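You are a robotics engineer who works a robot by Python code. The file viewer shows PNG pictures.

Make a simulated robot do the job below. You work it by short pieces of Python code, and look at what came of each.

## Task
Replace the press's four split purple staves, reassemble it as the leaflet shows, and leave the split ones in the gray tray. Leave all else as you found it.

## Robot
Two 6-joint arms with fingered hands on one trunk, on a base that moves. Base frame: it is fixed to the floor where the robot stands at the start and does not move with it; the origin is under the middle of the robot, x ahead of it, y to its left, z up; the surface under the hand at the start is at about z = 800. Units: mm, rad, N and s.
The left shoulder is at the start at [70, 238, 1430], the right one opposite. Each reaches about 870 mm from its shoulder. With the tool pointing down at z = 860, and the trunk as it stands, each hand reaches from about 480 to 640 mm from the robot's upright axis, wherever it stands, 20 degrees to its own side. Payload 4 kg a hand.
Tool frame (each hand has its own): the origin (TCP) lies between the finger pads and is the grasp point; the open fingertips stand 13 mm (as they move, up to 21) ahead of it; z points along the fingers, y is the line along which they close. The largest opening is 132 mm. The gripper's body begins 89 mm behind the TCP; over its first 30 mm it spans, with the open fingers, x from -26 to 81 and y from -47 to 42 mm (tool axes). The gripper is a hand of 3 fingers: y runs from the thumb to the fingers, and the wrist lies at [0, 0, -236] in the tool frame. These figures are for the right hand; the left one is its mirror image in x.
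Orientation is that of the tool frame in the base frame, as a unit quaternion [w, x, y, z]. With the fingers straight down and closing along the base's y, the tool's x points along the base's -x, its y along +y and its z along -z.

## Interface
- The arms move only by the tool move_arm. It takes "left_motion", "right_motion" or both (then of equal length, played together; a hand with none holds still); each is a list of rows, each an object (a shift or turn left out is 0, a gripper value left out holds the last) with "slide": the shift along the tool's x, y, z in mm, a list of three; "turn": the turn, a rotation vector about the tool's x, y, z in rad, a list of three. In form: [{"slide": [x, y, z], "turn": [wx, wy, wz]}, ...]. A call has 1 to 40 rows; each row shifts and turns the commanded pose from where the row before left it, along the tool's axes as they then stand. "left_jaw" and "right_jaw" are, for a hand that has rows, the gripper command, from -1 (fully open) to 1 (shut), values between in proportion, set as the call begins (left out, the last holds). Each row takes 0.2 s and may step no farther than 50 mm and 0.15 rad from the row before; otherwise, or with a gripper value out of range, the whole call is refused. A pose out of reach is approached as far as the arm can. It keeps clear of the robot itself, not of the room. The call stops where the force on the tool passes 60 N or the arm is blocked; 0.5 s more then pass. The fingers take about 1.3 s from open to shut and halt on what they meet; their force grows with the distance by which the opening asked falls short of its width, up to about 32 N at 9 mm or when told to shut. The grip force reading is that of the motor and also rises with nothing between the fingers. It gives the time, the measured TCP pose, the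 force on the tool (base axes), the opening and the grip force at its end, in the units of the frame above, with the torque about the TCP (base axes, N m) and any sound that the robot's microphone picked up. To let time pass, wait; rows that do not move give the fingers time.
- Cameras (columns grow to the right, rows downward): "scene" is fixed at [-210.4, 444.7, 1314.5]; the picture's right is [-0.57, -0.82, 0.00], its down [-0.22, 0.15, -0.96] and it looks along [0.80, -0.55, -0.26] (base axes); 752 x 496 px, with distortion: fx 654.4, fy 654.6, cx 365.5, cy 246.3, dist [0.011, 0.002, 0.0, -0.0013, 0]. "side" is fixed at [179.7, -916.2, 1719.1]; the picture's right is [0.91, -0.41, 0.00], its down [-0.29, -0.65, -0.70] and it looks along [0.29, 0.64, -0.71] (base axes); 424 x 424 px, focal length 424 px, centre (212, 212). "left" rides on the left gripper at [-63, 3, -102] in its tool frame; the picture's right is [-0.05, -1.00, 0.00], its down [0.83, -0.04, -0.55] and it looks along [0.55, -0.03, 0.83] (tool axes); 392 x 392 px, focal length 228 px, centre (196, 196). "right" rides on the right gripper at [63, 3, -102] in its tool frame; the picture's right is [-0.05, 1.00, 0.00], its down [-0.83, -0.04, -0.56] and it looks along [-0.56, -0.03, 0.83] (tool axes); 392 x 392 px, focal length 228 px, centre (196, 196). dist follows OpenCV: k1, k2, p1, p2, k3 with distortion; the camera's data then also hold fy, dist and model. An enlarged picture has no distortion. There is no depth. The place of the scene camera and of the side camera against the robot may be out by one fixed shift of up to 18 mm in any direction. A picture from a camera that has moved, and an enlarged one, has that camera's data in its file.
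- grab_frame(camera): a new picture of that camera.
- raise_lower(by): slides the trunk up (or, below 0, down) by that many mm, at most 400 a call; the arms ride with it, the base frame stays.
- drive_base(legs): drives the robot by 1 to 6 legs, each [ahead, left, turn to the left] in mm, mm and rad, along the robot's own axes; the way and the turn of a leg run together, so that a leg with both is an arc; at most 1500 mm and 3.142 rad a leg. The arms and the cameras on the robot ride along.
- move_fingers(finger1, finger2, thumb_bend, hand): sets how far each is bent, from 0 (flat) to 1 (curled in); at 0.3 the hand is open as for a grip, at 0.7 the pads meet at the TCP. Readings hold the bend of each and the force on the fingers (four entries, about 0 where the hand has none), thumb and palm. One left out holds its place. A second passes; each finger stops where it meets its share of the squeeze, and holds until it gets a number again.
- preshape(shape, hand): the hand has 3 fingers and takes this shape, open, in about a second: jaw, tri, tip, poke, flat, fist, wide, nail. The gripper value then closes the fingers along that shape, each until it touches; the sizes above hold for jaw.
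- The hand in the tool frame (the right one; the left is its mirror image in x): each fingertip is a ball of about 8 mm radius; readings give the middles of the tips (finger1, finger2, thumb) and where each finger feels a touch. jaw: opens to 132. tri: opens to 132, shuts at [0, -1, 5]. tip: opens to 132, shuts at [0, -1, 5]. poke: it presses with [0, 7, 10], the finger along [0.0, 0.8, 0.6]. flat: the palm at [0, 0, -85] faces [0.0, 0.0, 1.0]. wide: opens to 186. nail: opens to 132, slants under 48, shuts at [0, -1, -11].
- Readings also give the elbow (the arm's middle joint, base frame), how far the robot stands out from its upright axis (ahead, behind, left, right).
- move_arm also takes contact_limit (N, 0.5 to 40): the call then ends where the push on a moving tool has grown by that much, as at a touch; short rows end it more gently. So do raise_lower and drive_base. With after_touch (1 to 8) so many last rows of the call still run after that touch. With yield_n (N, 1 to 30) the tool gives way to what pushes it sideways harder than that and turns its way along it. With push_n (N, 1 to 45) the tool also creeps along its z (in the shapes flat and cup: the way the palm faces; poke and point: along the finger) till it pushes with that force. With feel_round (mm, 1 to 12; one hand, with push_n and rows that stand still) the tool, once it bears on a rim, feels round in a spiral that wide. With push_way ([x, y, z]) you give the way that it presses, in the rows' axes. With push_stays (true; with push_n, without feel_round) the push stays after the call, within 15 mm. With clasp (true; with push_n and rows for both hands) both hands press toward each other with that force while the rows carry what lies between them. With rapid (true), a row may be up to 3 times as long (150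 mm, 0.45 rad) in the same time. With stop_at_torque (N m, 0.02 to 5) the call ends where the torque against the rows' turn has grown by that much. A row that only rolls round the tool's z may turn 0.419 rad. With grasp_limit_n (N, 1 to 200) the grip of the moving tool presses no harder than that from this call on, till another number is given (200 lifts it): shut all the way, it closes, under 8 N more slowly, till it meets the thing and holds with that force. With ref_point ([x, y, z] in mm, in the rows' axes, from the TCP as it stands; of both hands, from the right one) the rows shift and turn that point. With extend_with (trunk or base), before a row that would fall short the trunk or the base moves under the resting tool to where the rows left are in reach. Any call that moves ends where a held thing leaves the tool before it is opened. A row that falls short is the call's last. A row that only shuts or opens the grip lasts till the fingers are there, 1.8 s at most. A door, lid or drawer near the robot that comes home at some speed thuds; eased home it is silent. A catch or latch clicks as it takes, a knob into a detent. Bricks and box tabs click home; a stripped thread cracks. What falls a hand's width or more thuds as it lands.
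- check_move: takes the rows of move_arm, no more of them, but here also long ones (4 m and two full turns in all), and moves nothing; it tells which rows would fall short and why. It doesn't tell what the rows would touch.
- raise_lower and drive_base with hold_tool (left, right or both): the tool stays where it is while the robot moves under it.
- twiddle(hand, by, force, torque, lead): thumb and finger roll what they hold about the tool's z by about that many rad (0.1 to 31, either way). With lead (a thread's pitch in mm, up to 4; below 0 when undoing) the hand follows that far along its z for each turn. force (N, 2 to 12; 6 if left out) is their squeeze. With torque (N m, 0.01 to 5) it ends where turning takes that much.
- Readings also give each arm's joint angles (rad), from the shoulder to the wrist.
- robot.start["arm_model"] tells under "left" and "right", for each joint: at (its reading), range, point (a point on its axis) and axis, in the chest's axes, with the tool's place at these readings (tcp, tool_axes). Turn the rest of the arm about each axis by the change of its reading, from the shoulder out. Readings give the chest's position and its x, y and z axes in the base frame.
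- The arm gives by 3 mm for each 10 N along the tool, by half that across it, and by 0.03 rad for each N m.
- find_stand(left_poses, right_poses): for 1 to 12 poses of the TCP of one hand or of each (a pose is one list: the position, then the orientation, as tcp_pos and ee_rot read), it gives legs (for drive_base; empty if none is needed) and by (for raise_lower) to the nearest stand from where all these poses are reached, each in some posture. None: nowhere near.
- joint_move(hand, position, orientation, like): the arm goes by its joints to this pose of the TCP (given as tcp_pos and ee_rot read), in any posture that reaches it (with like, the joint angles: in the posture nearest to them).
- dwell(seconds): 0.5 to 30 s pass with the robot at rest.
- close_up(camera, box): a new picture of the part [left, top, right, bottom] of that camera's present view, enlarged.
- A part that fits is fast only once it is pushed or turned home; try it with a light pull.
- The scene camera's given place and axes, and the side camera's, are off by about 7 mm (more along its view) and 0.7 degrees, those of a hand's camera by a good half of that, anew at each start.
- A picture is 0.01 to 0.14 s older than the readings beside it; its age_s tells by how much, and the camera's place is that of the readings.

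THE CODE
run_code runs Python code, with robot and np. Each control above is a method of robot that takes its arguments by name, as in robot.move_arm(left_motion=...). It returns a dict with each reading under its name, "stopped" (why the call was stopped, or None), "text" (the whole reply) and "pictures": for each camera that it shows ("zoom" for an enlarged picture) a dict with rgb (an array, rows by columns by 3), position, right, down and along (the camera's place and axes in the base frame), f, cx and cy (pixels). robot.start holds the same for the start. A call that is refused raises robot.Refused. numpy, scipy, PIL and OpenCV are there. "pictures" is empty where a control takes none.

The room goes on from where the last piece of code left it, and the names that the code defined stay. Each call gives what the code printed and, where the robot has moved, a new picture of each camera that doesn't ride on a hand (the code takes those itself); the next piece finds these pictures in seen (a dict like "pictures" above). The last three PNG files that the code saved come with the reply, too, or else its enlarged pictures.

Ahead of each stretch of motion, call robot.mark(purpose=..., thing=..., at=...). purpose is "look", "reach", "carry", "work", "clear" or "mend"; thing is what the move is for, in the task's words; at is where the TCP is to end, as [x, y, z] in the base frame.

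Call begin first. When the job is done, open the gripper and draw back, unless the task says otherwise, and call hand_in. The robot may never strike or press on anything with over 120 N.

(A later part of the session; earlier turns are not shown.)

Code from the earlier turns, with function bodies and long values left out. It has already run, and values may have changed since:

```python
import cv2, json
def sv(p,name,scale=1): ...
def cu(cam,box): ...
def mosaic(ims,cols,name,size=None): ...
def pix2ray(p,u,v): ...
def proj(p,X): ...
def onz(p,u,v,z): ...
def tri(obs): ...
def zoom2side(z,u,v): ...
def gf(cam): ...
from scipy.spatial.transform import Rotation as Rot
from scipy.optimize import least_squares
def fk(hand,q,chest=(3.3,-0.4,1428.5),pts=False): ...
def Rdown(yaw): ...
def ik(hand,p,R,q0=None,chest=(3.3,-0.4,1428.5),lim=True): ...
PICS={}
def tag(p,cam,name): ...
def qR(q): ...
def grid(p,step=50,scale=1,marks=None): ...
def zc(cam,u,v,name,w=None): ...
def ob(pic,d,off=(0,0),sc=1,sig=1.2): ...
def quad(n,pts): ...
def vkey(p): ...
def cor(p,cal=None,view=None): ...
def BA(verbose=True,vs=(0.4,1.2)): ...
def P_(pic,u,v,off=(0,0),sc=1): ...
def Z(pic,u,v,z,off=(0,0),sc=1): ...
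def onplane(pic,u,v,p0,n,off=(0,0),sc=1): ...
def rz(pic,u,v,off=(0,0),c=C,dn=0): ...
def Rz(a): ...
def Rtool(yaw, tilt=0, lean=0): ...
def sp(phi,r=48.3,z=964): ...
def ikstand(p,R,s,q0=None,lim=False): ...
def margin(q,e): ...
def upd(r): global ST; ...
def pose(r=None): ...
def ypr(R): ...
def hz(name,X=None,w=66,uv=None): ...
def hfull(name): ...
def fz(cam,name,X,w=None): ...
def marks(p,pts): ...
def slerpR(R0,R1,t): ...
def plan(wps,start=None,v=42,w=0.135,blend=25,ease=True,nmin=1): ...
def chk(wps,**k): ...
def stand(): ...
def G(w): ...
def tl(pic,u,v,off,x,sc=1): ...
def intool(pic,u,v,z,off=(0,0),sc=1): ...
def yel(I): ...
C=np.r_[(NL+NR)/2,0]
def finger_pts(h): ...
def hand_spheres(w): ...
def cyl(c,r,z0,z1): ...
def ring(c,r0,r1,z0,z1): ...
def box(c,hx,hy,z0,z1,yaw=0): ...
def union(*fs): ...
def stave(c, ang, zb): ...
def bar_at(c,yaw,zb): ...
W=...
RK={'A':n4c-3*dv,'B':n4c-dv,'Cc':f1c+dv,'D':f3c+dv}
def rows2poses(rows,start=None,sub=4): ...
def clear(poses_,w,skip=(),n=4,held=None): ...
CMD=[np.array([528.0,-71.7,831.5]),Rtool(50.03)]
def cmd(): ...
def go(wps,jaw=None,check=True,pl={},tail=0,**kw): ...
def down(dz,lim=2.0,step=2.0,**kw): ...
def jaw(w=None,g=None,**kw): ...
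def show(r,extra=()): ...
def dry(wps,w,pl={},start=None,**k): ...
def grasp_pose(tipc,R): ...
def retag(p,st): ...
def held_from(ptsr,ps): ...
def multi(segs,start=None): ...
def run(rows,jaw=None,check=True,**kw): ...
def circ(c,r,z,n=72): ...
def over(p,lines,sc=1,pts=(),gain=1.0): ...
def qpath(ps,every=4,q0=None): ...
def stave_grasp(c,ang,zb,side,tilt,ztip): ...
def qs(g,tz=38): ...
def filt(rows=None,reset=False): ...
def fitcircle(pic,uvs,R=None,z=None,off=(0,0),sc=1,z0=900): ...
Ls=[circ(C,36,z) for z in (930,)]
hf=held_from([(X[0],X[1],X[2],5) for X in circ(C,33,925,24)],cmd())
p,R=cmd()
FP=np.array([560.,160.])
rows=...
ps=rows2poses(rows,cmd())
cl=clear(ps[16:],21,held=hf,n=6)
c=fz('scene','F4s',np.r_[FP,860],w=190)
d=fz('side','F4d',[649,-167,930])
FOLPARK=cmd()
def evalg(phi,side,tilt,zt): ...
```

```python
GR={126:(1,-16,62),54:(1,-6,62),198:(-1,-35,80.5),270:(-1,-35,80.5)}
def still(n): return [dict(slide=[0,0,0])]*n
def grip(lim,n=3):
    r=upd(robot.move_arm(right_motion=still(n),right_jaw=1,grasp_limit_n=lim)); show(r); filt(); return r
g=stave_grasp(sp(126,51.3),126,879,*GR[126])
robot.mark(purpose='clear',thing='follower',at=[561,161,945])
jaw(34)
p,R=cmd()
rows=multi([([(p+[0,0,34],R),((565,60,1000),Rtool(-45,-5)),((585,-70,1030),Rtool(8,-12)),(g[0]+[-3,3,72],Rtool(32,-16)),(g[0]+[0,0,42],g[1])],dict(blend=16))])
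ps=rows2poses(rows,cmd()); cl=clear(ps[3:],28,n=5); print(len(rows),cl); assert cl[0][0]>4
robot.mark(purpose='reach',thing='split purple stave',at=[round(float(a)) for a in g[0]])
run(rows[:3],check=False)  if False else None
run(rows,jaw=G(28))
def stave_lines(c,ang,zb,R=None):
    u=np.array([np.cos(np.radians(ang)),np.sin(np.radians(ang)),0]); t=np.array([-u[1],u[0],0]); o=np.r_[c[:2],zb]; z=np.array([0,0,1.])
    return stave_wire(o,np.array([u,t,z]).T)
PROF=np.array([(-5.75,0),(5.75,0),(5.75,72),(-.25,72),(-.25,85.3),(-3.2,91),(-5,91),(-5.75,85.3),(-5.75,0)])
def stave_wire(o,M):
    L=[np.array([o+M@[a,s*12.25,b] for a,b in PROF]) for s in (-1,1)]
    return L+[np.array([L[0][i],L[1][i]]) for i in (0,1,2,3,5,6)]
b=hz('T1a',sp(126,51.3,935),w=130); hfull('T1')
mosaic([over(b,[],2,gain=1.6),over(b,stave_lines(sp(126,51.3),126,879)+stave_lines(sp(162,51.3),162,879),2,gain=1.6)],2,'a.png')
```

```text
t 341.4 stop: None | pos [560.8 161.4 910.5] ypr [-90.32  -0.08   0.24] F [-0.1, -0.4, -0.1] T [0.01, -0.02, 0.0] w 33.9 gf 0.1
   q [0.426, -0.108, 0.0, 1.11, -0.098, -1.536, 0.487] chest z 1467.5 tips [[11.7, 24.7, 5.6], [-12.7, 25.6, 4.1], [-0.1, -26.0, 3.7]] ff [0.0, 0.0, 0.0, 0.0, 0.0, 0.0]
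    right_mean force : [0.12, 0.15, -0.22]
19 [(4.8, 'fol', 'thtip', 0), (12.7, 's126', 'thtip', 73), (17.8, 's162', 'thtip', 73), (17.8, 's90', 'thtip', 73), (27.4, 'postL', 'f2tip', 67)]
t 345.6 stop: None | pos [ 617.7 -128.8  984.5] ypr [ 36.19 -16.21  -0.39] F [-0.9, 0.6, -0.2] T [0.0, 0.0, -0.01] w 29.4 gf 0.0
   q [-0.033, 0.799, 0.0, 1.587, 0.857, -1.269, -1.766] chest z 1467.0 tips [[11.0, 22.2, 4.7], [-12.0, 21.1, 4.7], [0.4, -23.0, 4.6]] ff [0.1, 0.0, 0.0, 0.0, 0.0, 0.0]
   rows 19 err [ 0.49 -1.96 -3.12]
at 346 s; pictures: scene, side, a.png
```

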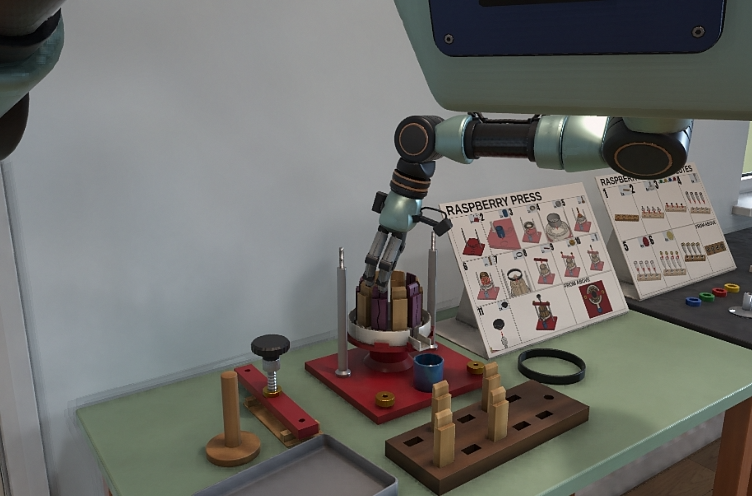

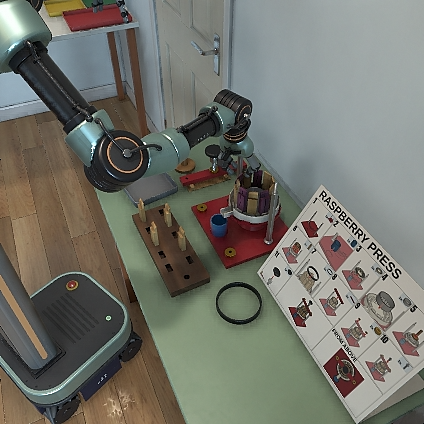

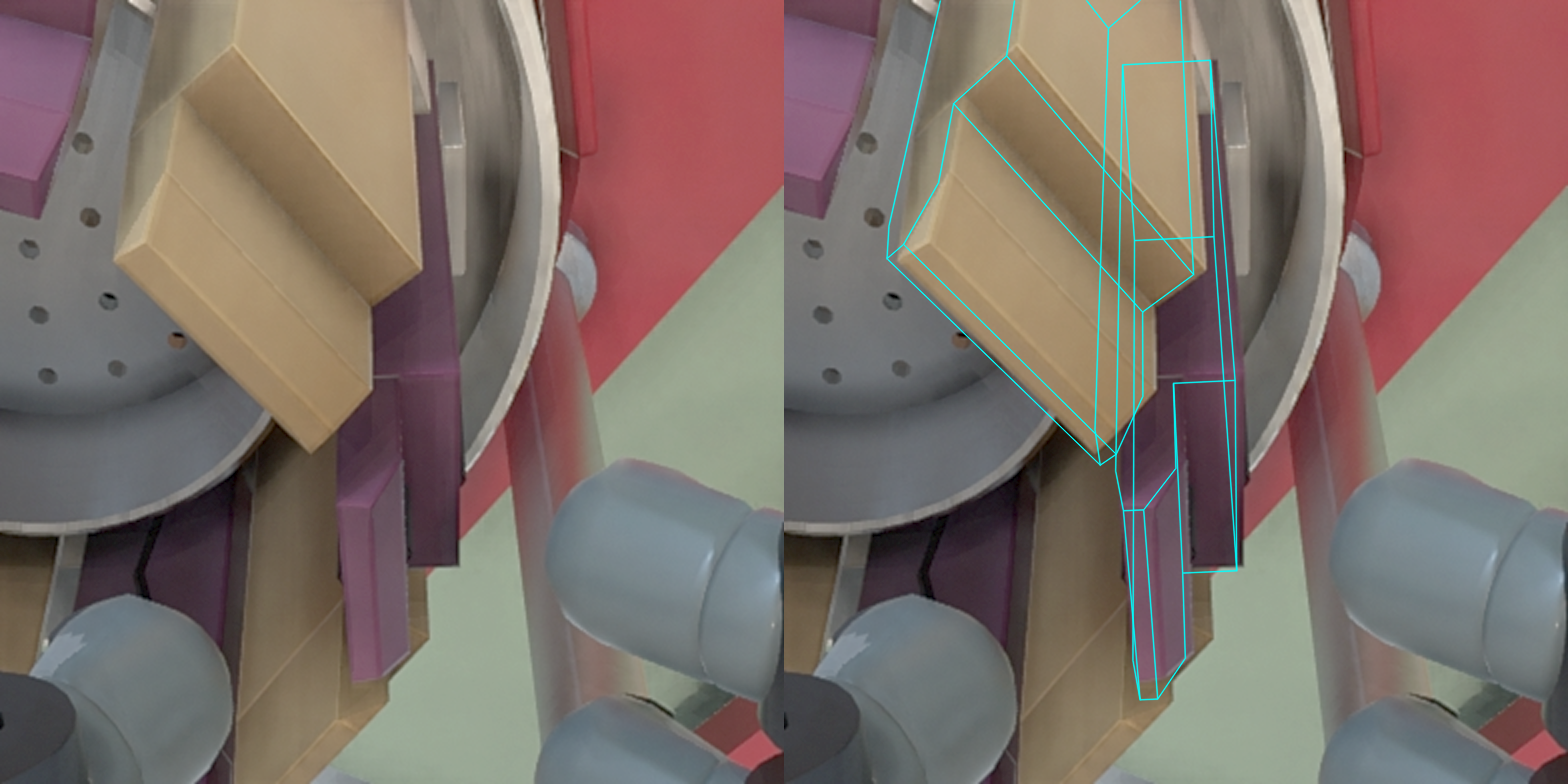

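```python
def spt(c,ang,zb,a,s,b):
    u=np.array([np.cos(np.radians(ang)),np.sin(np.radians(ang)),0]); t=np.array([-u[1],u[0],0]); return np.r_[c[:2],zb]+a*u+s*t+[0,0,b]
def offs(pic,pairs,off=(0,0),sc=2):
    D=np.array([Z(pic,u,v,X[2],off,sc)-X for X,(u,v) in pairs]); print('   offsets',D[:,:2].tolist() and np.round(D[:,:2],2).tolist())
    p=PICS[pic]; d=D.mean(0)+(CMD[0]-p['tcp']); print('   shift in commanded frame',d); return d
c126=sp(126,51.3)
d=offs('T1a',[(spt(c126,126,879,5.75,12.25,72),(459,374)),(spt(c126,126,879,5.75,-12.25,72),(459,566))])
go([(g[0]+d+[0,0,25],g[1]),(g[0]+d,g[1])],pl=dict(v=14,blend=6))
grip(14,4)
HOME={126:cmd()}
b=hz('T2a',sp(126,51.3,925),w=160); c=fz('scene','T2s',sp(126,51.3,935))
robot.mark(purpose='work',thing='split purple stave',at=[round(float(a)) for a in g[0]+[0,0,30]])
p,R=cmd()
go([(p+[0,0,30],R)],pl=dict(v=5),contact_limit=10,tail=2)
b2=hz('T3a',sp(126,51.3,925),w=160); c2=fz('scene','T3s',sp(126,51.3,935))
mosaic([over(b,[],496/392,gain=1.6),c['rgb'][:,128:624],over(b2,[],496/392,gain=1.6),c2['rgb'][:,128:624]],2,'a.png')
```

```text
offsets [[-0.99, 0.3], [-0.91, 0.27]]
   shift in commanded frame [-1.15  0.17  0.  ]
t 347.0 stop: None | pos [ 616.3 -126.6  947.1] ypr [ 35.81 -16.22   0.29] F [0.2, 0.3, 0.1] T [-0.01, 0.02, 0.02] w 29.4 gf 0.1
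   q [-0.019, 0.705, 0.0, 1.494, 0.775, -1.215, -1.826] chest z 1467.0 tips [[11.0, 22.2, 4.7], [-12.0, 21.1, 4.7], [0.4, -23.0, 4.6]] ff [0.0, 0.0, 0.1, 0.0, 0.0, 0.0]
   rows 4 err [0.24 0.06 1.49]
t 349.0 stop: None | pos [ 616.3 -126.7  947.1] ypr [ 35.81 -16.22   0.29] F [-0.7, -1.1, 0.2] T [0.02, 0.02, -0.04] w 10.9 gf 13.9
   q [-0.019, 0.705, 0.0, 1.494, 0.775, -1.215, -1.826] chest z 1467.0 tips [[11.4, 11.9, 4.9], [-11.9, 10.6, 3.9], [-0.1, -13.6, 3.6]] ff [5.8, 5.9, 0.1, 0.0, 11.4, 0.0]
    right_mean force : [0.02, 0.04, 0.03]
    right_touch : [[11.6, 5.9, 4.4], [-11.0, 6.5, 4.3], [0.1, -6.3, 2.5]]
t 351.7 stop: None | pos [ 616.4 -126.5  976.8] ypr [ 35.72 -16.19   0.39] F [-0.5, 0.0, -0.3] T [-0.01, 0.02, -0.02] w 10.9 gf 13.5
   q [-0.037, 0.773, 0.0, 1.581, 0.822, -1.26, -1.761] chest z 1467.0 tips [[11.4, 11.9, 4.9], [-11.9, 10.6, 3.9], [0.2, -11.7, 3.9]] ff [5.7, 5.8, 0.0, 0.0, 11.6, 0.1]
    right_mean force : [0.18, 0.07, -0.28]
    right_touch : [[12.8, 5.9, 5.2], [-10.6, 6.1, 4.0], [0.3, -5.5, 2.8]]
   rows 10 err [0.18 0.16 0.18]
at 352 s; pictures: scene, side, a.png
```

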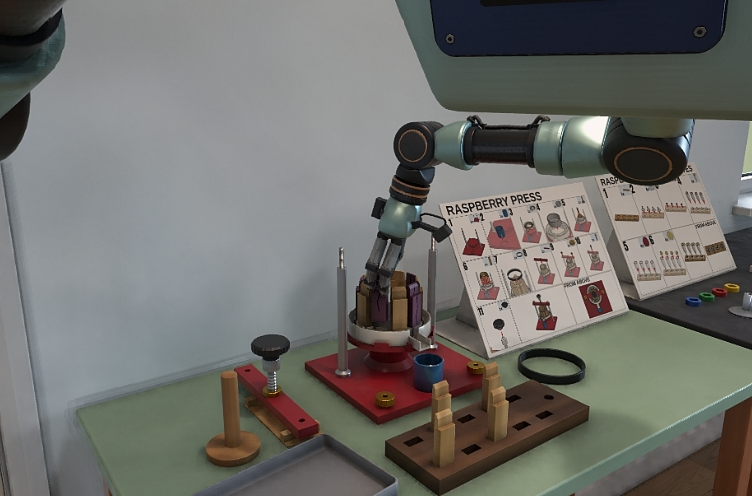

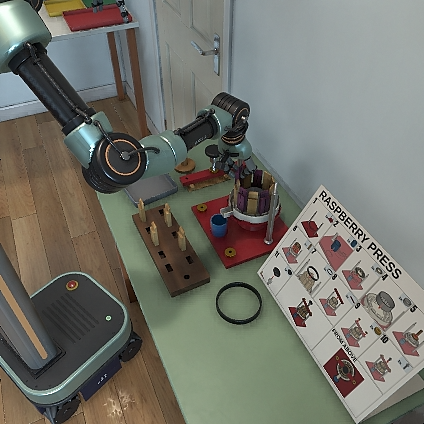

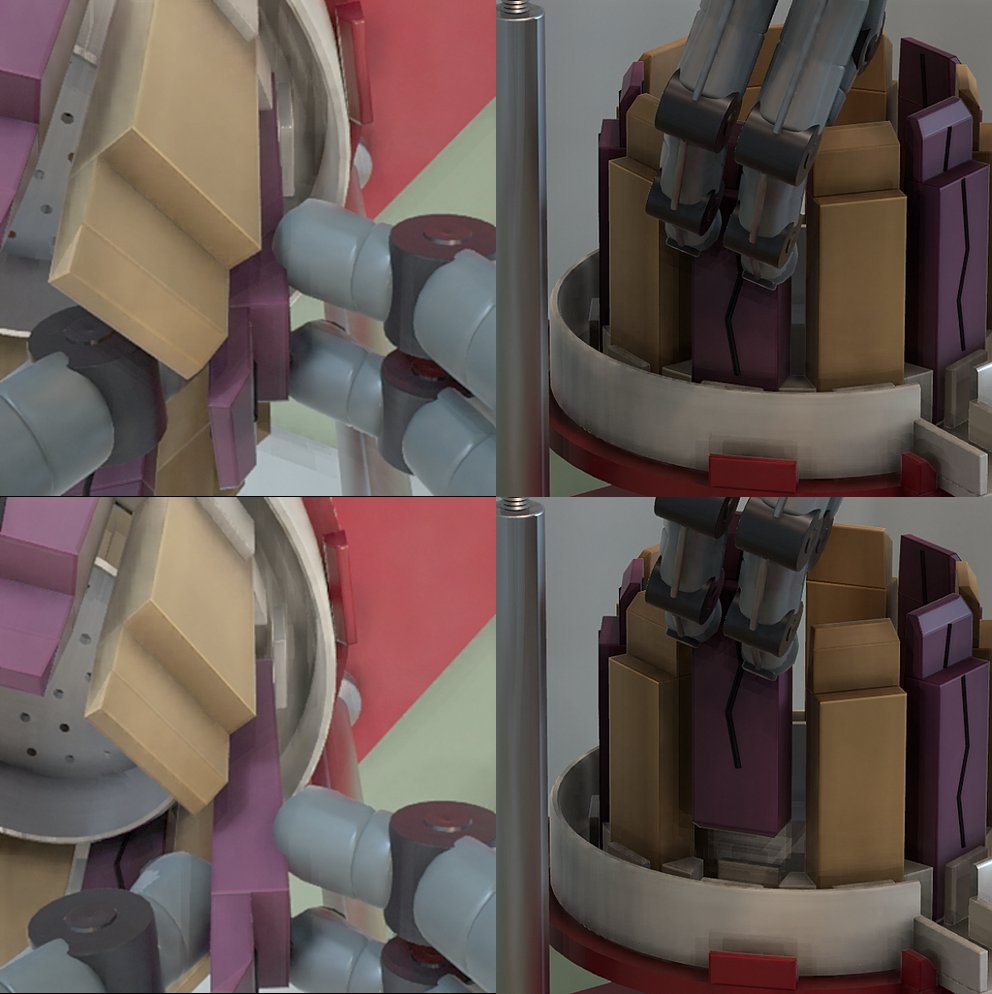

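```python
REF={}
def refpics(name,phi):
    hfull(name); hz(name+'f',spt(sp(phi,51.3),phi,905,0,0,0),w=80); hz(name+'t',cmd()[0],w=110); fz('scene',name+'s',sp(phi,51.3,935)); fz('side',name+'d',sp(phi,51.3,935))
refpics('O126',126); REF[126]=cmd()
TC=np.array([412.5,144,0]); TU=Rz(7.5)[:,0]; TV=Rz(7.5)[:,1]
def tray_pose(lane,incl,tilt,zt,yf=66,up=0):
    a=np.radians(incl); tip=TC+TU*lane+TV*(yf-zt*np.sin(a)+12.25*np.cos(a))+[0,0,803+up+zt*np.cos(a)+12.25*np.sin(a)]
    R=Rtool(-82.5,tilt+incl); return tip-R@np.array([0,0,4.8]),R
def held_stave(tilt,zt):
    R=Rtool(0,tilt); pts=[(R.T@np.array([s,0,b-zt])+[0,0,4.8]).tolist()+[5.8] for s in (-6.5,0,6.5) for b in np.linspace(5.8,80,14)]
    return np.array(pts)
del W['s126']
hs=held_stave(-16,62); p,R=cmd(); u126=np.array([np.cos(np.radians(126)),np.sin(np.radians(126)),0])
tp=tray_pose(36,68,-16,62,up=4); print(tp[0])
wps=[(p+u126*5+[0,0,25],R),(p+u126*25+[-20,0,62],Rtool(25,-10)),((520,-20,1020),Rtool(-20,10)),((465,110,930),Rtool(-70,40)),(tp[0]+[0,0,25],tp[1]),tp]
rows=plan(wps,start=cmd(),blend=14); ps=rows2poses(rows,cmd()); print(len(rows),clear(ps,11,held=hs,n=7)); print(clear([tp],28,n=3)); print(robot.check_move(right_motion=rows)['text'])
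mosaic([over('O126f',[],1.3,gain=1.6),over('O126d',[],1.2,gain=1.3)],2,'a.png')
```

```text
[446.98 157.94 844.54]
21 [(1.7, 'tray', 'held', 84), (5.6, 'sieve', 'held', 0), (6.7, 's162', 'held', 0), (7.4, 's90', 'held', 0), (8.4, 'table', 'held', 84), (17.3, 'pan', 'held', 0), (26.6, 's198', 'th', 0)]
[(1.6, 'tray', 'f2tip', 0), (23.7, 'table', 'f2tip', 0), (37.9, 'bar', 'f2', 0)]
every row is in reach
right fingertips at the last pose, as now bent (base frame): [[457.0, 171.0, 851.0], [458.0, 155.0, 832.0], [434.0, 158.0, 842.0]]
at 352 s; pictures: scene, side, a.png
```

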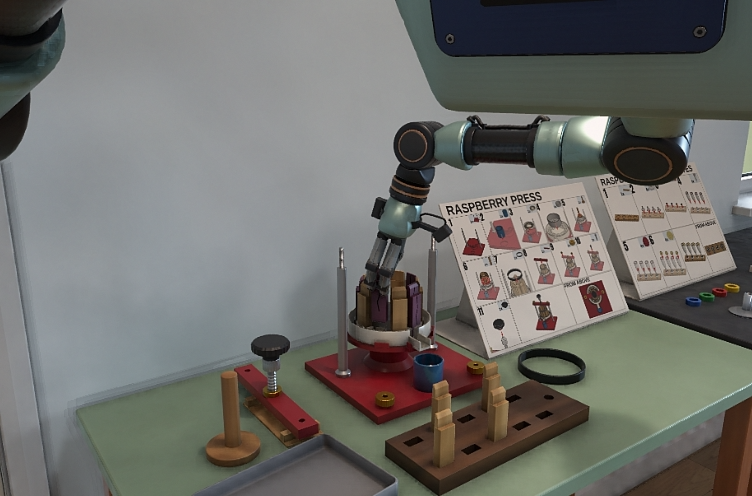

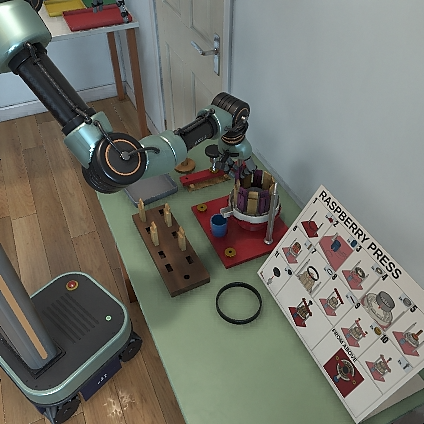

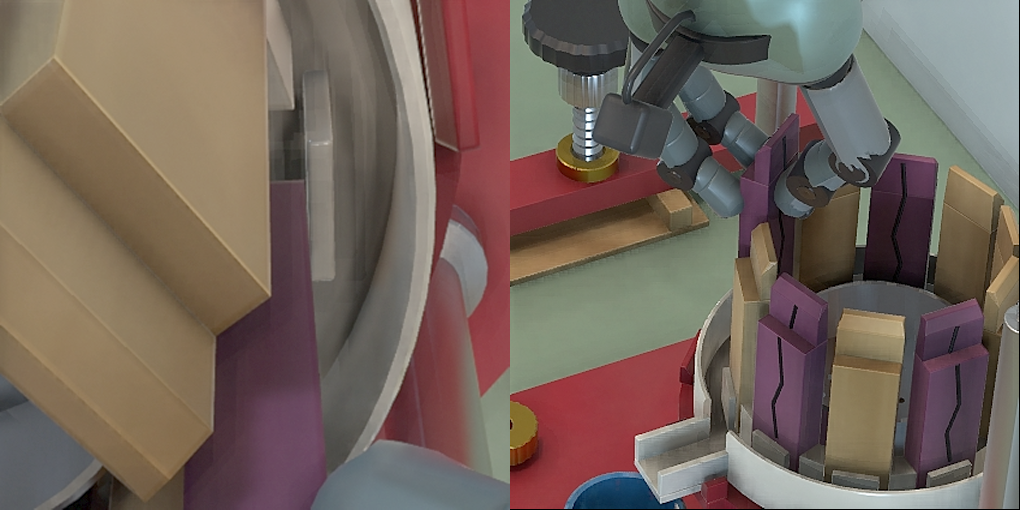

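```python
tp=tray_pose(25,70,-16,62,yf=86,up=5)
wps=[(p+u126*5+[0,0,25],R),(p+u126*25+[-20,0,62],Rtool(25,-10)),((520,-15,1020),Rtool(-20,10)),((455,125,930),Rtool(-70,42)),(tp[0]+[0,0,25],tp[1]),tp]
rows=plan(wps,start=cmd(),blend=14); ps=rows2poses(rows,cmd()); print(len(rows),clear(ps,11,held=hs,n=5),clear([(tp[0]-[0,0,5],tp[1])],22,n=2))
robot.mark(purpose='carry',thing='split purple stave',at=[round(float(a)) for a in tp[0]])
run(rows)
down(9,lim=1.2,step=1.5)
d=fz('side','T4d',tp[0],w=80); c=fz('scene','T4s',sp(126,51.3,915)); a=hz('T4a',tp[0]+TV*30-[0,0,20],w=200)
mosaic([over(d,[],496/424),over(a,[],496/392),over(c,[],gain=1.4)[:,128:624]],3,'a.png')
```

```text
21 [(2.6, 'tray', 'held', 84), (5.6, 'sieve', 'held', 0), (6.7, 's162', 'held', 0), (7.4, 's90', 'held', 0), (9.3, 'table', 'held', 84)] [(4.7, 'tray', 'f2', 0), (17.6, 'table', 'f2tip', 0)]
t 357.0 stop: None | pos [432.7 174.5 844.9] ypr [-82.36  54.03  -0.16] F [-0.7, 0.0, -0.2] T [-0.01, -0.01, 0.01] w 10.8 gf 13.9
   q [0.021, 0.129, 0.0, 1.091, 1.203, -1.129, -0.264] chest z 1466.5 tips [[11.4, 11.9, 4.9], [-11.9, 10.6, 3.9], [0.2, -11.7, 3.9]] ff [5.7, 5.9, 0.0, 0.0, 11.5, 0.0]
    right_touch : [[11.4, 6.0, 4.4], [-11.3, 5.9, 4.4], [0.7, -6.3, 2.5]]
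   rows 21 err [-0.92 -0.56  1.36]
t 358.8 stop: stopped in row 6 (right hand): the force on the tool changed by as much as was asked; the commanded pose now lies on the row's line, as far along as the tool got | pos [433.8 174.6 837.2] ypr [-82.1   54.21  -0.13] F [0.0, -0.4, 0.8] T [0.04, 0.0, -0.02] w 10.8 gf 14.3
   q [0.038, 0.127, 0.0, 1.044, 1.215, -1.119, -0.297] chest z 1466.5 tips [[11.5, 10.8, 4.4], [-12.5, 12.4, 4.6], [0.2, -11.7, 3.9]] ff [6.2, 5.5, 0.0, 0.0, 11.8, 0.0]
    right_touch : [[11.6, 5.9, 3.2], [-12.1, 5.7, 3.6], [0.1, -6.5, 3.1]]
at 359 s; pictures: scene, side, a.png
```

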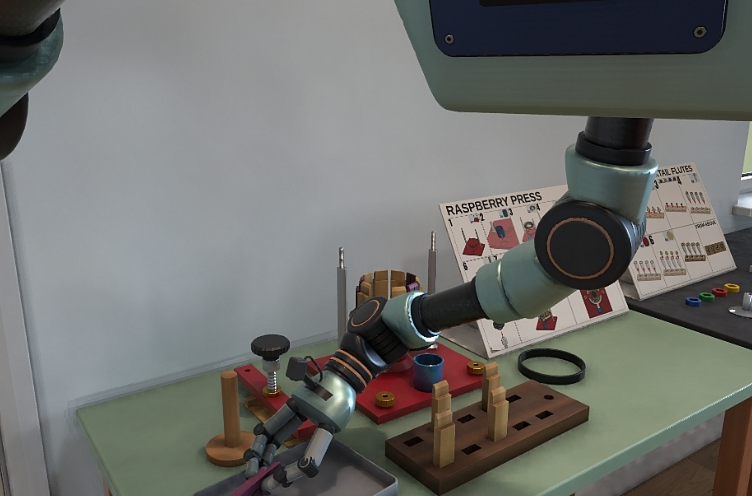

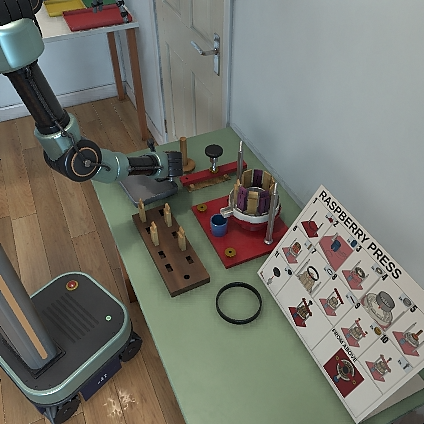

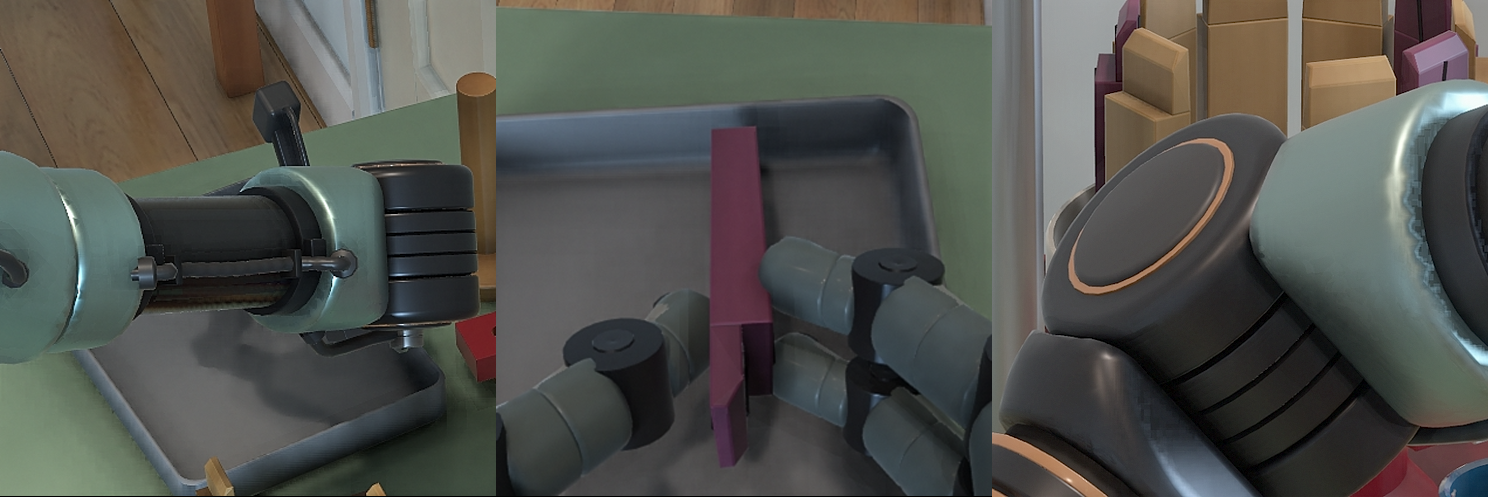

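```python
robot.mark(purpose='clear',thing='split purple stave',at=[433,174,838])
jaw(22)
a=hz('T5a',tp[0]+TV*10-[0,0,25],w=220)
gA=stave_grasp(RK['A'],182.3,805,*GR[126]); p,R=cmd()
wps=[(p-R[:,2]*12+[0,0,26],R),((405,100,915),Rtool(-40,32)),((372,10,945),Rtool(35,0)),(gA[0]+[0,3,60],Rtool(85,-14)),(gA[0]+[0,0,44],gA[1])]
rows=plan(wps,start=cmd(),blend=16,w=.145); ps=rows2poses(rows,cmd()); cl=clear(ps[2:],28,n=4); print(len(rows),cl); assert cl[0][0]>4
robot.mark(purpose='reach',thing='new stave',at=[round(float(a)) for a in gA[0]])
run(rows,jaw=G(28))
b=hz('T6a',np.r_[RK['A'][:2],860],w=130); c=fz('scene','T6s',sp(126,51.3,915))
mosaic([over(b,stave_lines(RK['A'],182.3,805),2,gain=1.3),np.vstack([over(a,[],1),over(c,[],gain=1.5)[104:,180:572]])],2,'a.png')
```

```text
t 360.1 stop: None | pos [433.7 174.5 837. ] ypr [-82.13  54.    -0.1 ] F [0.3, -0.1, -0.7] T [-0.01, 0.03, -0.03] w 22.5 gf 0.0
   q [0.037, 0.127, 0.0, 1.044, 1.213, -1.119, -0.295] chest z 1466.5 tips [[12.6, 18.7, 5.0], [-11.6, 19.5, 5.2], [-0.4, -19.1, 4.2]] ff [0.1, 0.0, 0.0, 0.1, 0.0, 0.1]
    right_mean force : [0.01, -0.22, 0.01]
25 [(7.8, 'tray', 'f2', 0), (14.0, 'newA', 'thtip', 98), (26.2, 'table', 'f2tip', 0), (41.8, 'newCc', 'th', 98)]
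t 365.5 stop: None | pos [350.3 -38.9 916.5] ypr [ 92.28 -15.86  -0.09] F [-0.4, 0.4, 0.7] T [-0.01, -0.01, 0.04] w 29.3 gf 0.1
   q [-0.585, 0.527, 0.0, 2.059, 0.668, -1.262, -2.56] chest z 1467.4 tips [[11.6, 21.8, 4.7], [-11.5, 22.0, 5.1], [0.0, -23.0, 3.9]] ff [0.0, 0.0, 0.0, 0.0, 0.0, 0.0]
   rows 25 err [-1.22  1.34  0.88]
at 365 s; pictures: scene, side, a.png
```

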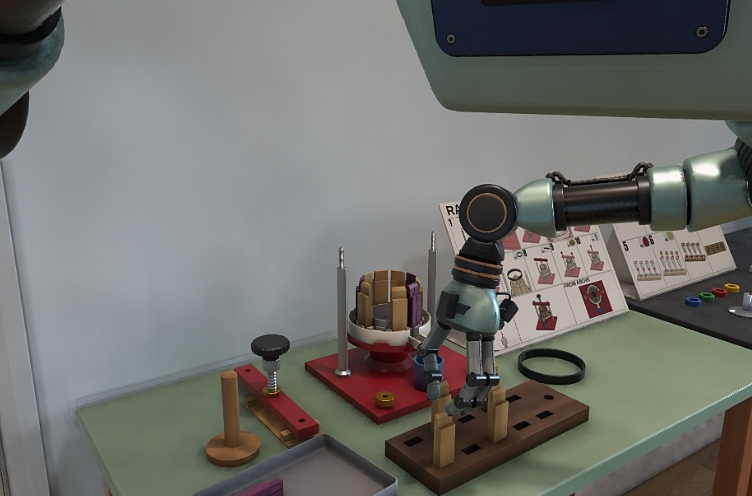

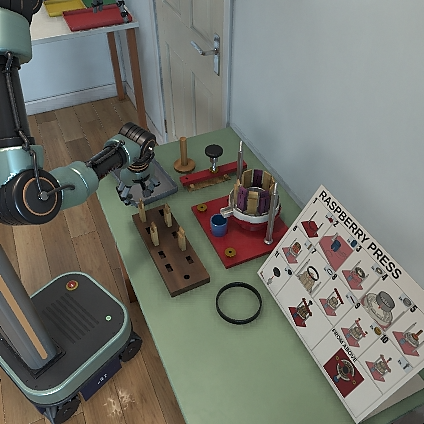

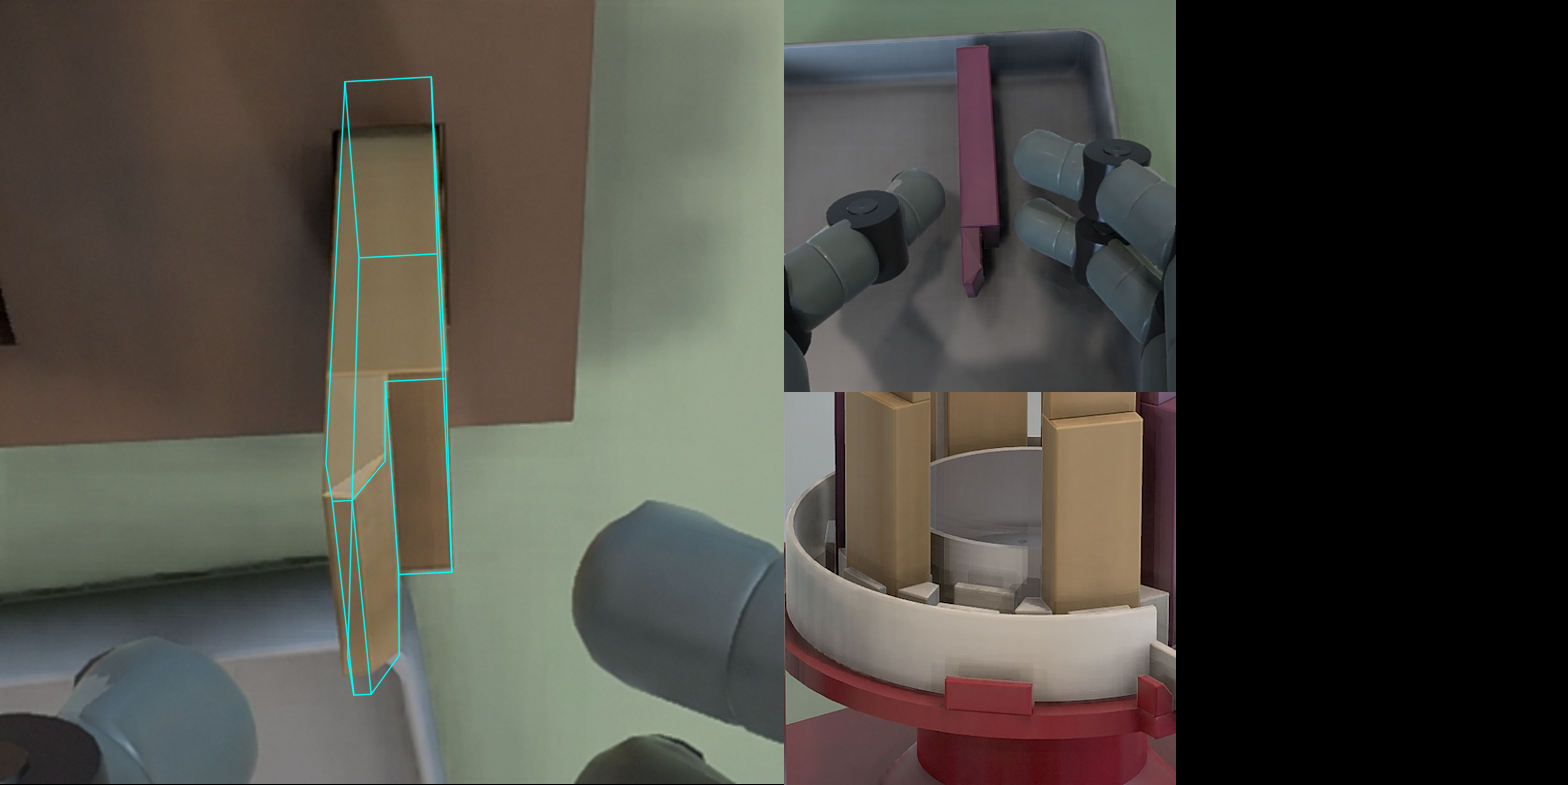

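```python
d=offs('T6a',[(spt(RK['A'],182.3,805,5.75,12.25,72),(447,371)),(spt(RK['A'],182.3,805,5.75,-12.25,72),(452,569))])
go([(gA[0]+d+[0,0,28],gA[1]),(gA[0]+d+[0,0,.6],gA[1])],pl=dict(v=15,blend=6))
grip(14,4)
robot.mark(purpose='carry',thing='new stave',at=[round(float(a)) for a in gA[0]+[0,0,32]])
p,R=cmd()
go([(p+[0,0,32],R)],pl=dict(v=9))
del W['newA']
hz('T7t',cmd()[0],w=110); hz('T7a',cmd()[0]-[0,0,35],w=150); fz('scene','T7s',cmd()[0]-[0,0,20]); fz('side','T7d',cmd()[0]-[0,0,20])
mosaic([over('O126t',[],1.5,gain=1.6),over('T7t',[],1.5,gain=1.3),over('T7a',[],1.5,gain=1.3)],3,'a.png')
print([(PICS[k]['f'],PICS[k]['cx'],PICS[k]['cy']) for k in ('O126t','T7t')])
```

```text
offsets [[-0.16, -0.78], [-0.06, -0.38]]
   shift in commanded frame [-0.05 -0.67  0.17]
t 366.9 stop: None | pos [353.  -42.6 873.1] ypr [ 92.19 -15.85  -0.1 ] F [-0.1, 0.3, 0.4] T [0.04, 0.0, -0.03] w 29.3 gf 0.1
   q [-0.541, 0.429, 0.0, 1.901, 0.628, -1.201, -2.683] chest z 1467.4 tips [[11.6, 21.8, 4.7], [-11.5, 22.0, 5.1], [0.0, -23.0, 3.9]] ff [0.0, 0.0, 0.0, 0.0, 0.0, 0.0]
   rows 5 err [ 1.53 -1.69  0.71]
t 369.0 stop: None | pos [352.8 -42.2 873.5] ypr [ 92.19 -15.85  -0.1 ] F [-0.9, 0.4, 0.2] T [-0.02, 0.02, -0.02] w 9.5 gf 14.2
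   q [-0.541, 0.429, 0.0, 1.902, 0.628, -1.203, -2.681] chest z 1467.4 tips [[11.6, 12.0, 4.8], [-12.4, 10.8, 5.1], [0.1, -11.9, 3.1]] ff [5.7, 6.6, 0.0, 0.1, 12.1, 0.0]
    right_mean force : [-0.16, -0.05, 0.04]
    right_touch : [[11.0, 7.4, 5.0], [-11.0, 5.1, 4.7], [-0.2, -5.8, 2.8]]
t 370.5 stop: None | pos [352.4 -42.1 904.4] ypr [ 92.22 -15.69   0.06] F [0.3, -0.3, 0.2] T [0.02, -0.01, 0.0] w 9.5 gf 14.2
   q [-0.578, 0.506, 0.0, 2.018, 0.661, -1.241, -2.59] chest z 1467.4 tips [[12.2, 12.8, 5.0], [-12.4, 10.8, 5.1], [0.1, -11.9, 3.1]] ff [5.7, 6.5, 0.0, 0.0, 12.3, 0.0]
    right_touch : [[10.7, 6.7, 5.0], [-10.7, 5.5, 4.8], [0.2, -6.9, 3.9]]
   rows 6 err [-0.04 -0.19 -0.61]
[(812.9, 199.6, 235.2), (812.9, 199.6, 235.2)]
at 371 s; pictures: scene, side, a.png
```

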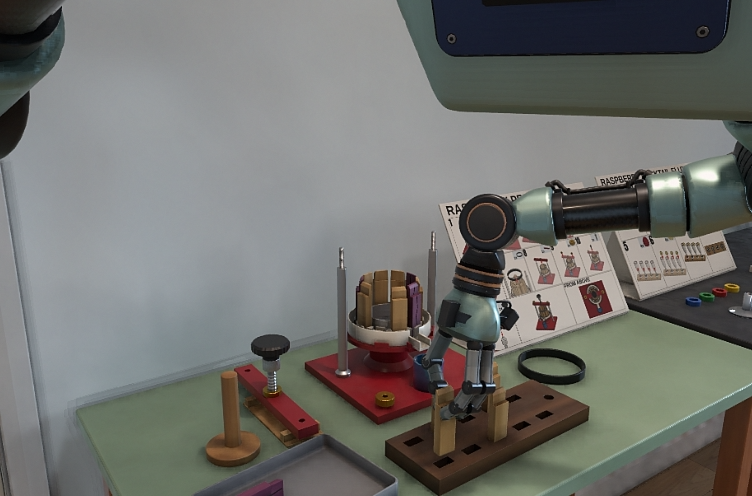

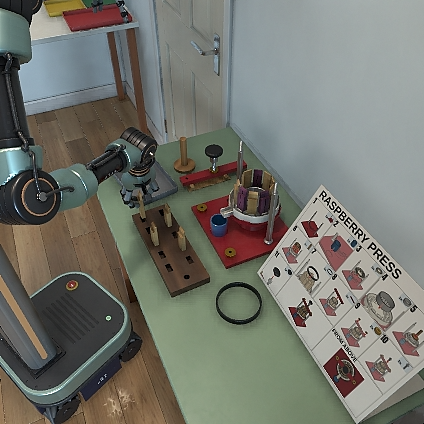

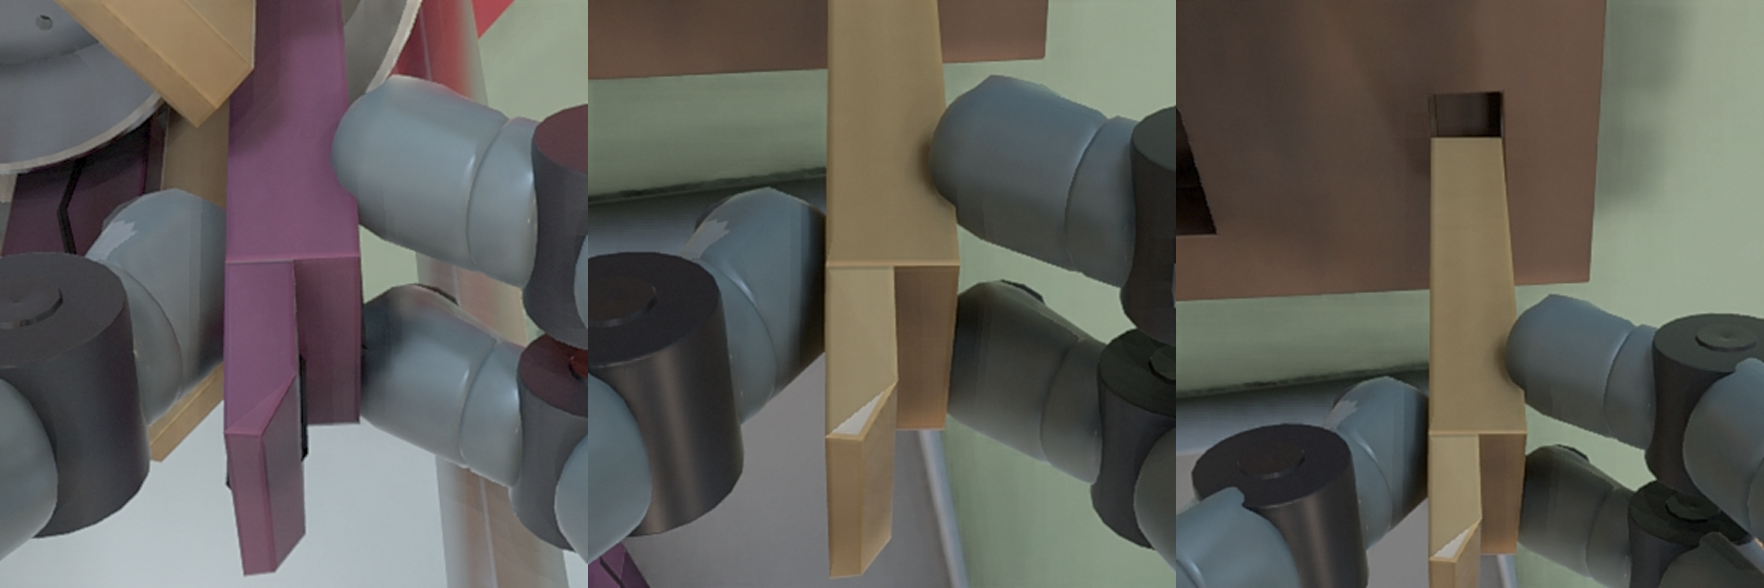

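```python
def toolcam(pic):
    p=PICS[pic]; q=cor(p,view={}); r=dict(q); r['position']=p['R'].T@(q['position']-p['tcp'])
    for k in ('right','down','along'): r[k]=p['R'].T@q[k]
    return r
def nominal_hold(side,tilt,zt):
    g=stave_grasp(np.zeros(3),0,0,side,tilt,zt); return g[1].T@(-g[0]),g[1].T
def pnp(obs,nom,sig=(2,1,1.2,4,4,6),verbose=True):
    """obs: (pic,(a,s,b),(u,v),off,sc); returns origin and axes of the stave in the tool frame"""
    o0,M0=nom; piv=np.array([0,0,60.])
    def un(x):
        M=M0@Rot.from_rotvec(np.radians(x[3:])).as_matrix(); return o0+M0@piv+M0@x[:3]-M@piv,M
    def res(x):
        o,M=un(x); r=[]
        for pic,X,(u,v),off,sc in obs:
            uv=np.array([(u-off[0]+.5)/sc-.5,(v-off[1]+.5)/sc-.5]); P=o+M@np.array(X,float)
            r.append(proj(toolcam(pic),P)-uv)
        return np.array(r)
    s=least_squares(lambda x:np.r_[res(x).ravel()/.8,x/np.array(sig)],np.zeros(6),loss='soft_l1',f_scale=1.5)
    sd=np.sqrt(np.diag(np.linalg.inv(s.jac.T@s.jac)))
    if verbose: print('dev(a,s,b,rx,ry,rz)',s.x,'sd',sd,'res',np.round(res(s.x),1).tolist())
    return un(s.x)
def mk(pic,d,off=(0,0),sc=1.5,sg=1): return [(pic,(k[0],k[1]*sg,k[2]),uv,off,sc) for k,uv in d.items()]
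TW=10.6
oldobs=mk('O126t',{(5.75,12.25,72):(359,256),(-5.75,12.25,72):(226,262),(5.75,-12.25,72):(359,422),(-5.75,TW,91):(226,434),(-2.8,TW,91):(262,432),(-5.75,-TW,91):(245,574),(-2.8,-TW,91):(275,572)})+mk('O126f',{(5.75,12.25,0):(304,181)},sc=1.3)
newobs=mk('T7t',{(5.75,12.25,72):(959,261),(-5.75,12.25,72):(827,264),(5.75,-12.25,72):(946,428),(-5.75,TW,91):(828,435),(-2.8,TW,91):(863,434),(-5.75,-TW,91):(831,577),(-2.8,-TW,91):(861,575)},(588,0))+mk('T7a',{(5.75,12.25,0):(1500,138),(-5.75,12.25,0):(1432,139)},(1176,0))
nom=nominal_hold(*GR[126]); Hold=pnp(oldobs,nom); Hnew=pnp(newobs,nom)
def local(X,phi): 
    u=np.array([np.cos(np.radians(phi)),np.sin(np.radians(phi)),0]); t=np.array([-u[1],u[0],0]); d=np.array(X)-C; return np.array([d@u,d@t,d[2]])
def inbase(H,ps): return ps[0]+ps[1]@H[0],ps[1]@H[1]
def report(H,ps,phi):
    o,M=inbase(H,ps); print('foot (radial,tang,z)',local(o,phi),'axes dev deg (about radial,tang,z)',np.degrees(Rot.from_matrix(Rz(phi).T@M).as_rotvec()))
report(Hold,(PICS['O126t']['tcp'],PICS['O126t']['R']),126)
for zz in (896,899): print(zz,[local(Z('O126f',u,v,zz,sc=1.3),126) for u,v in [(308,143),(333,141),(335,280),(313,281)]])
Ls=lambda pic,H: stave_wire(*inbase(H,(PICS[pic]['tcp'],PICS[pic]['R'])))
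mosaic([over('T7s',Ls('T7t',Hnew))[:,128:624],over('T7d',Ls('T7t',Hnew),496/424),over('O126s',Ls('O126t',Hold),gain=1.5)[:,128:624]],3,'a.png')
```

```text
dev(a,s,b,rx,ry,rz) [-0.15 -0.45 -0.3  -1.06  0.49 -0.6 ] sd [0.06 0.41 0.31 0.27 0.09 0.27] res [[-1.1, -3.4], [1.9, -4.0], [-0.8, -1.6], [-0.3, 1.7], [0.2, 2.2], [-0.3, -0.1], [0.7, 0.5], [0.2, 0.6]]
dev(a,s,b,rx,ry,rz) [ 0.13 -0.46  0.18 -1.35  0.86 -3.93] sd [0.08 0.42 0.32 0.27 0.13 0.3 ] res [[-1.1, -3.4], [1.0, -5.2], [-2.3, -1.9], [-0.7, 1.6], [0.6, 2.1], [-0.1, -0.3], [1.1, 0.8], [-0.3, 1.1], [1.2, 0.2]]
foot (radial,tang,z) [ 51.24  -1.11 909.83] axes dev deg (about radial,tang,z) [-1.2   0.71 -0.87]
896 [array([ 57.8 ,   8.49, 896.  ]), array([ 60.68,   8.56, 896.  ]), array([ 60.6 ,  -9.18, 896.  ]), array([ 57.87,  -9.16, 896.  ])]
899 [array([ 57.78,  10.01, 899.  ]), array([ 60.6 ,  10.08, 899.  ]), array([ 60.52,  -7.33, 899.  ]), array([ 57.84,  -7.32, 899.  ])]
at 371 s; pictures: a.png
```

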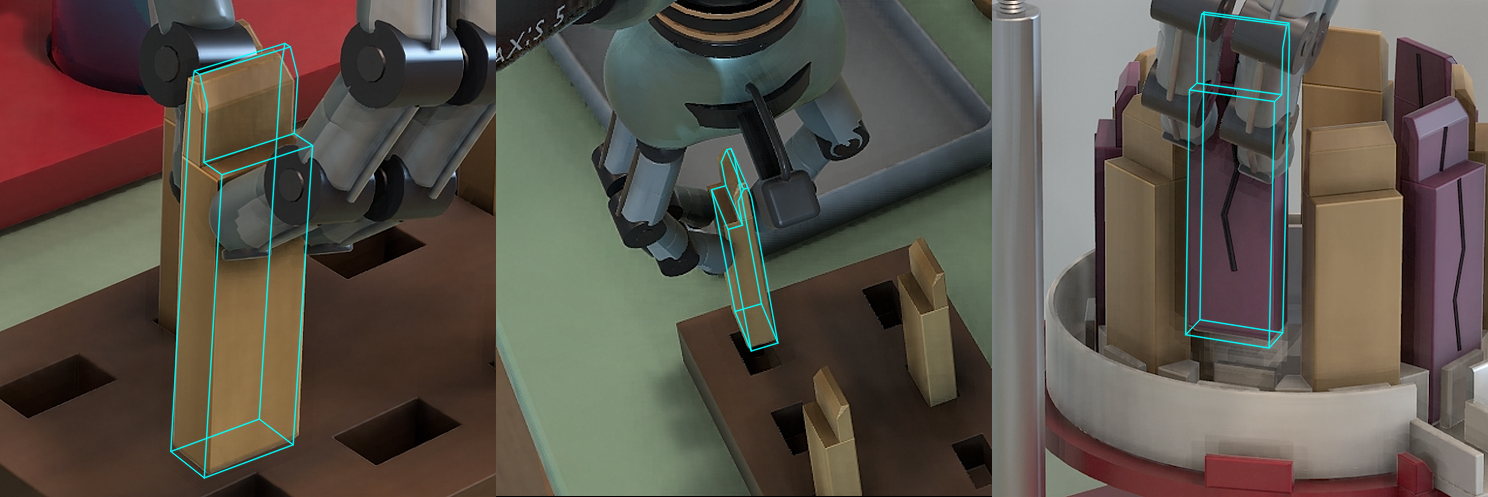

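```python
I=PICS['T7s']['rgb']
mosaic([cv2.resize(I[20:220,280:480],None,fx=3,fy=3,interpolation=cv2.INTER_CUBIC),cv2.resize(I[296:496,270:470],None,fx=3,fy=3,interpolation=cv2.INTER_CUBIC),cv2.resize(over('O126s',[],gain=1.7)[250:450,270:470],None,fx=3,fy=3,interpolation=cv2.INTER_CUBIC)],3,'a.png')
```

```text
at 371 s; pictures: a.png
```

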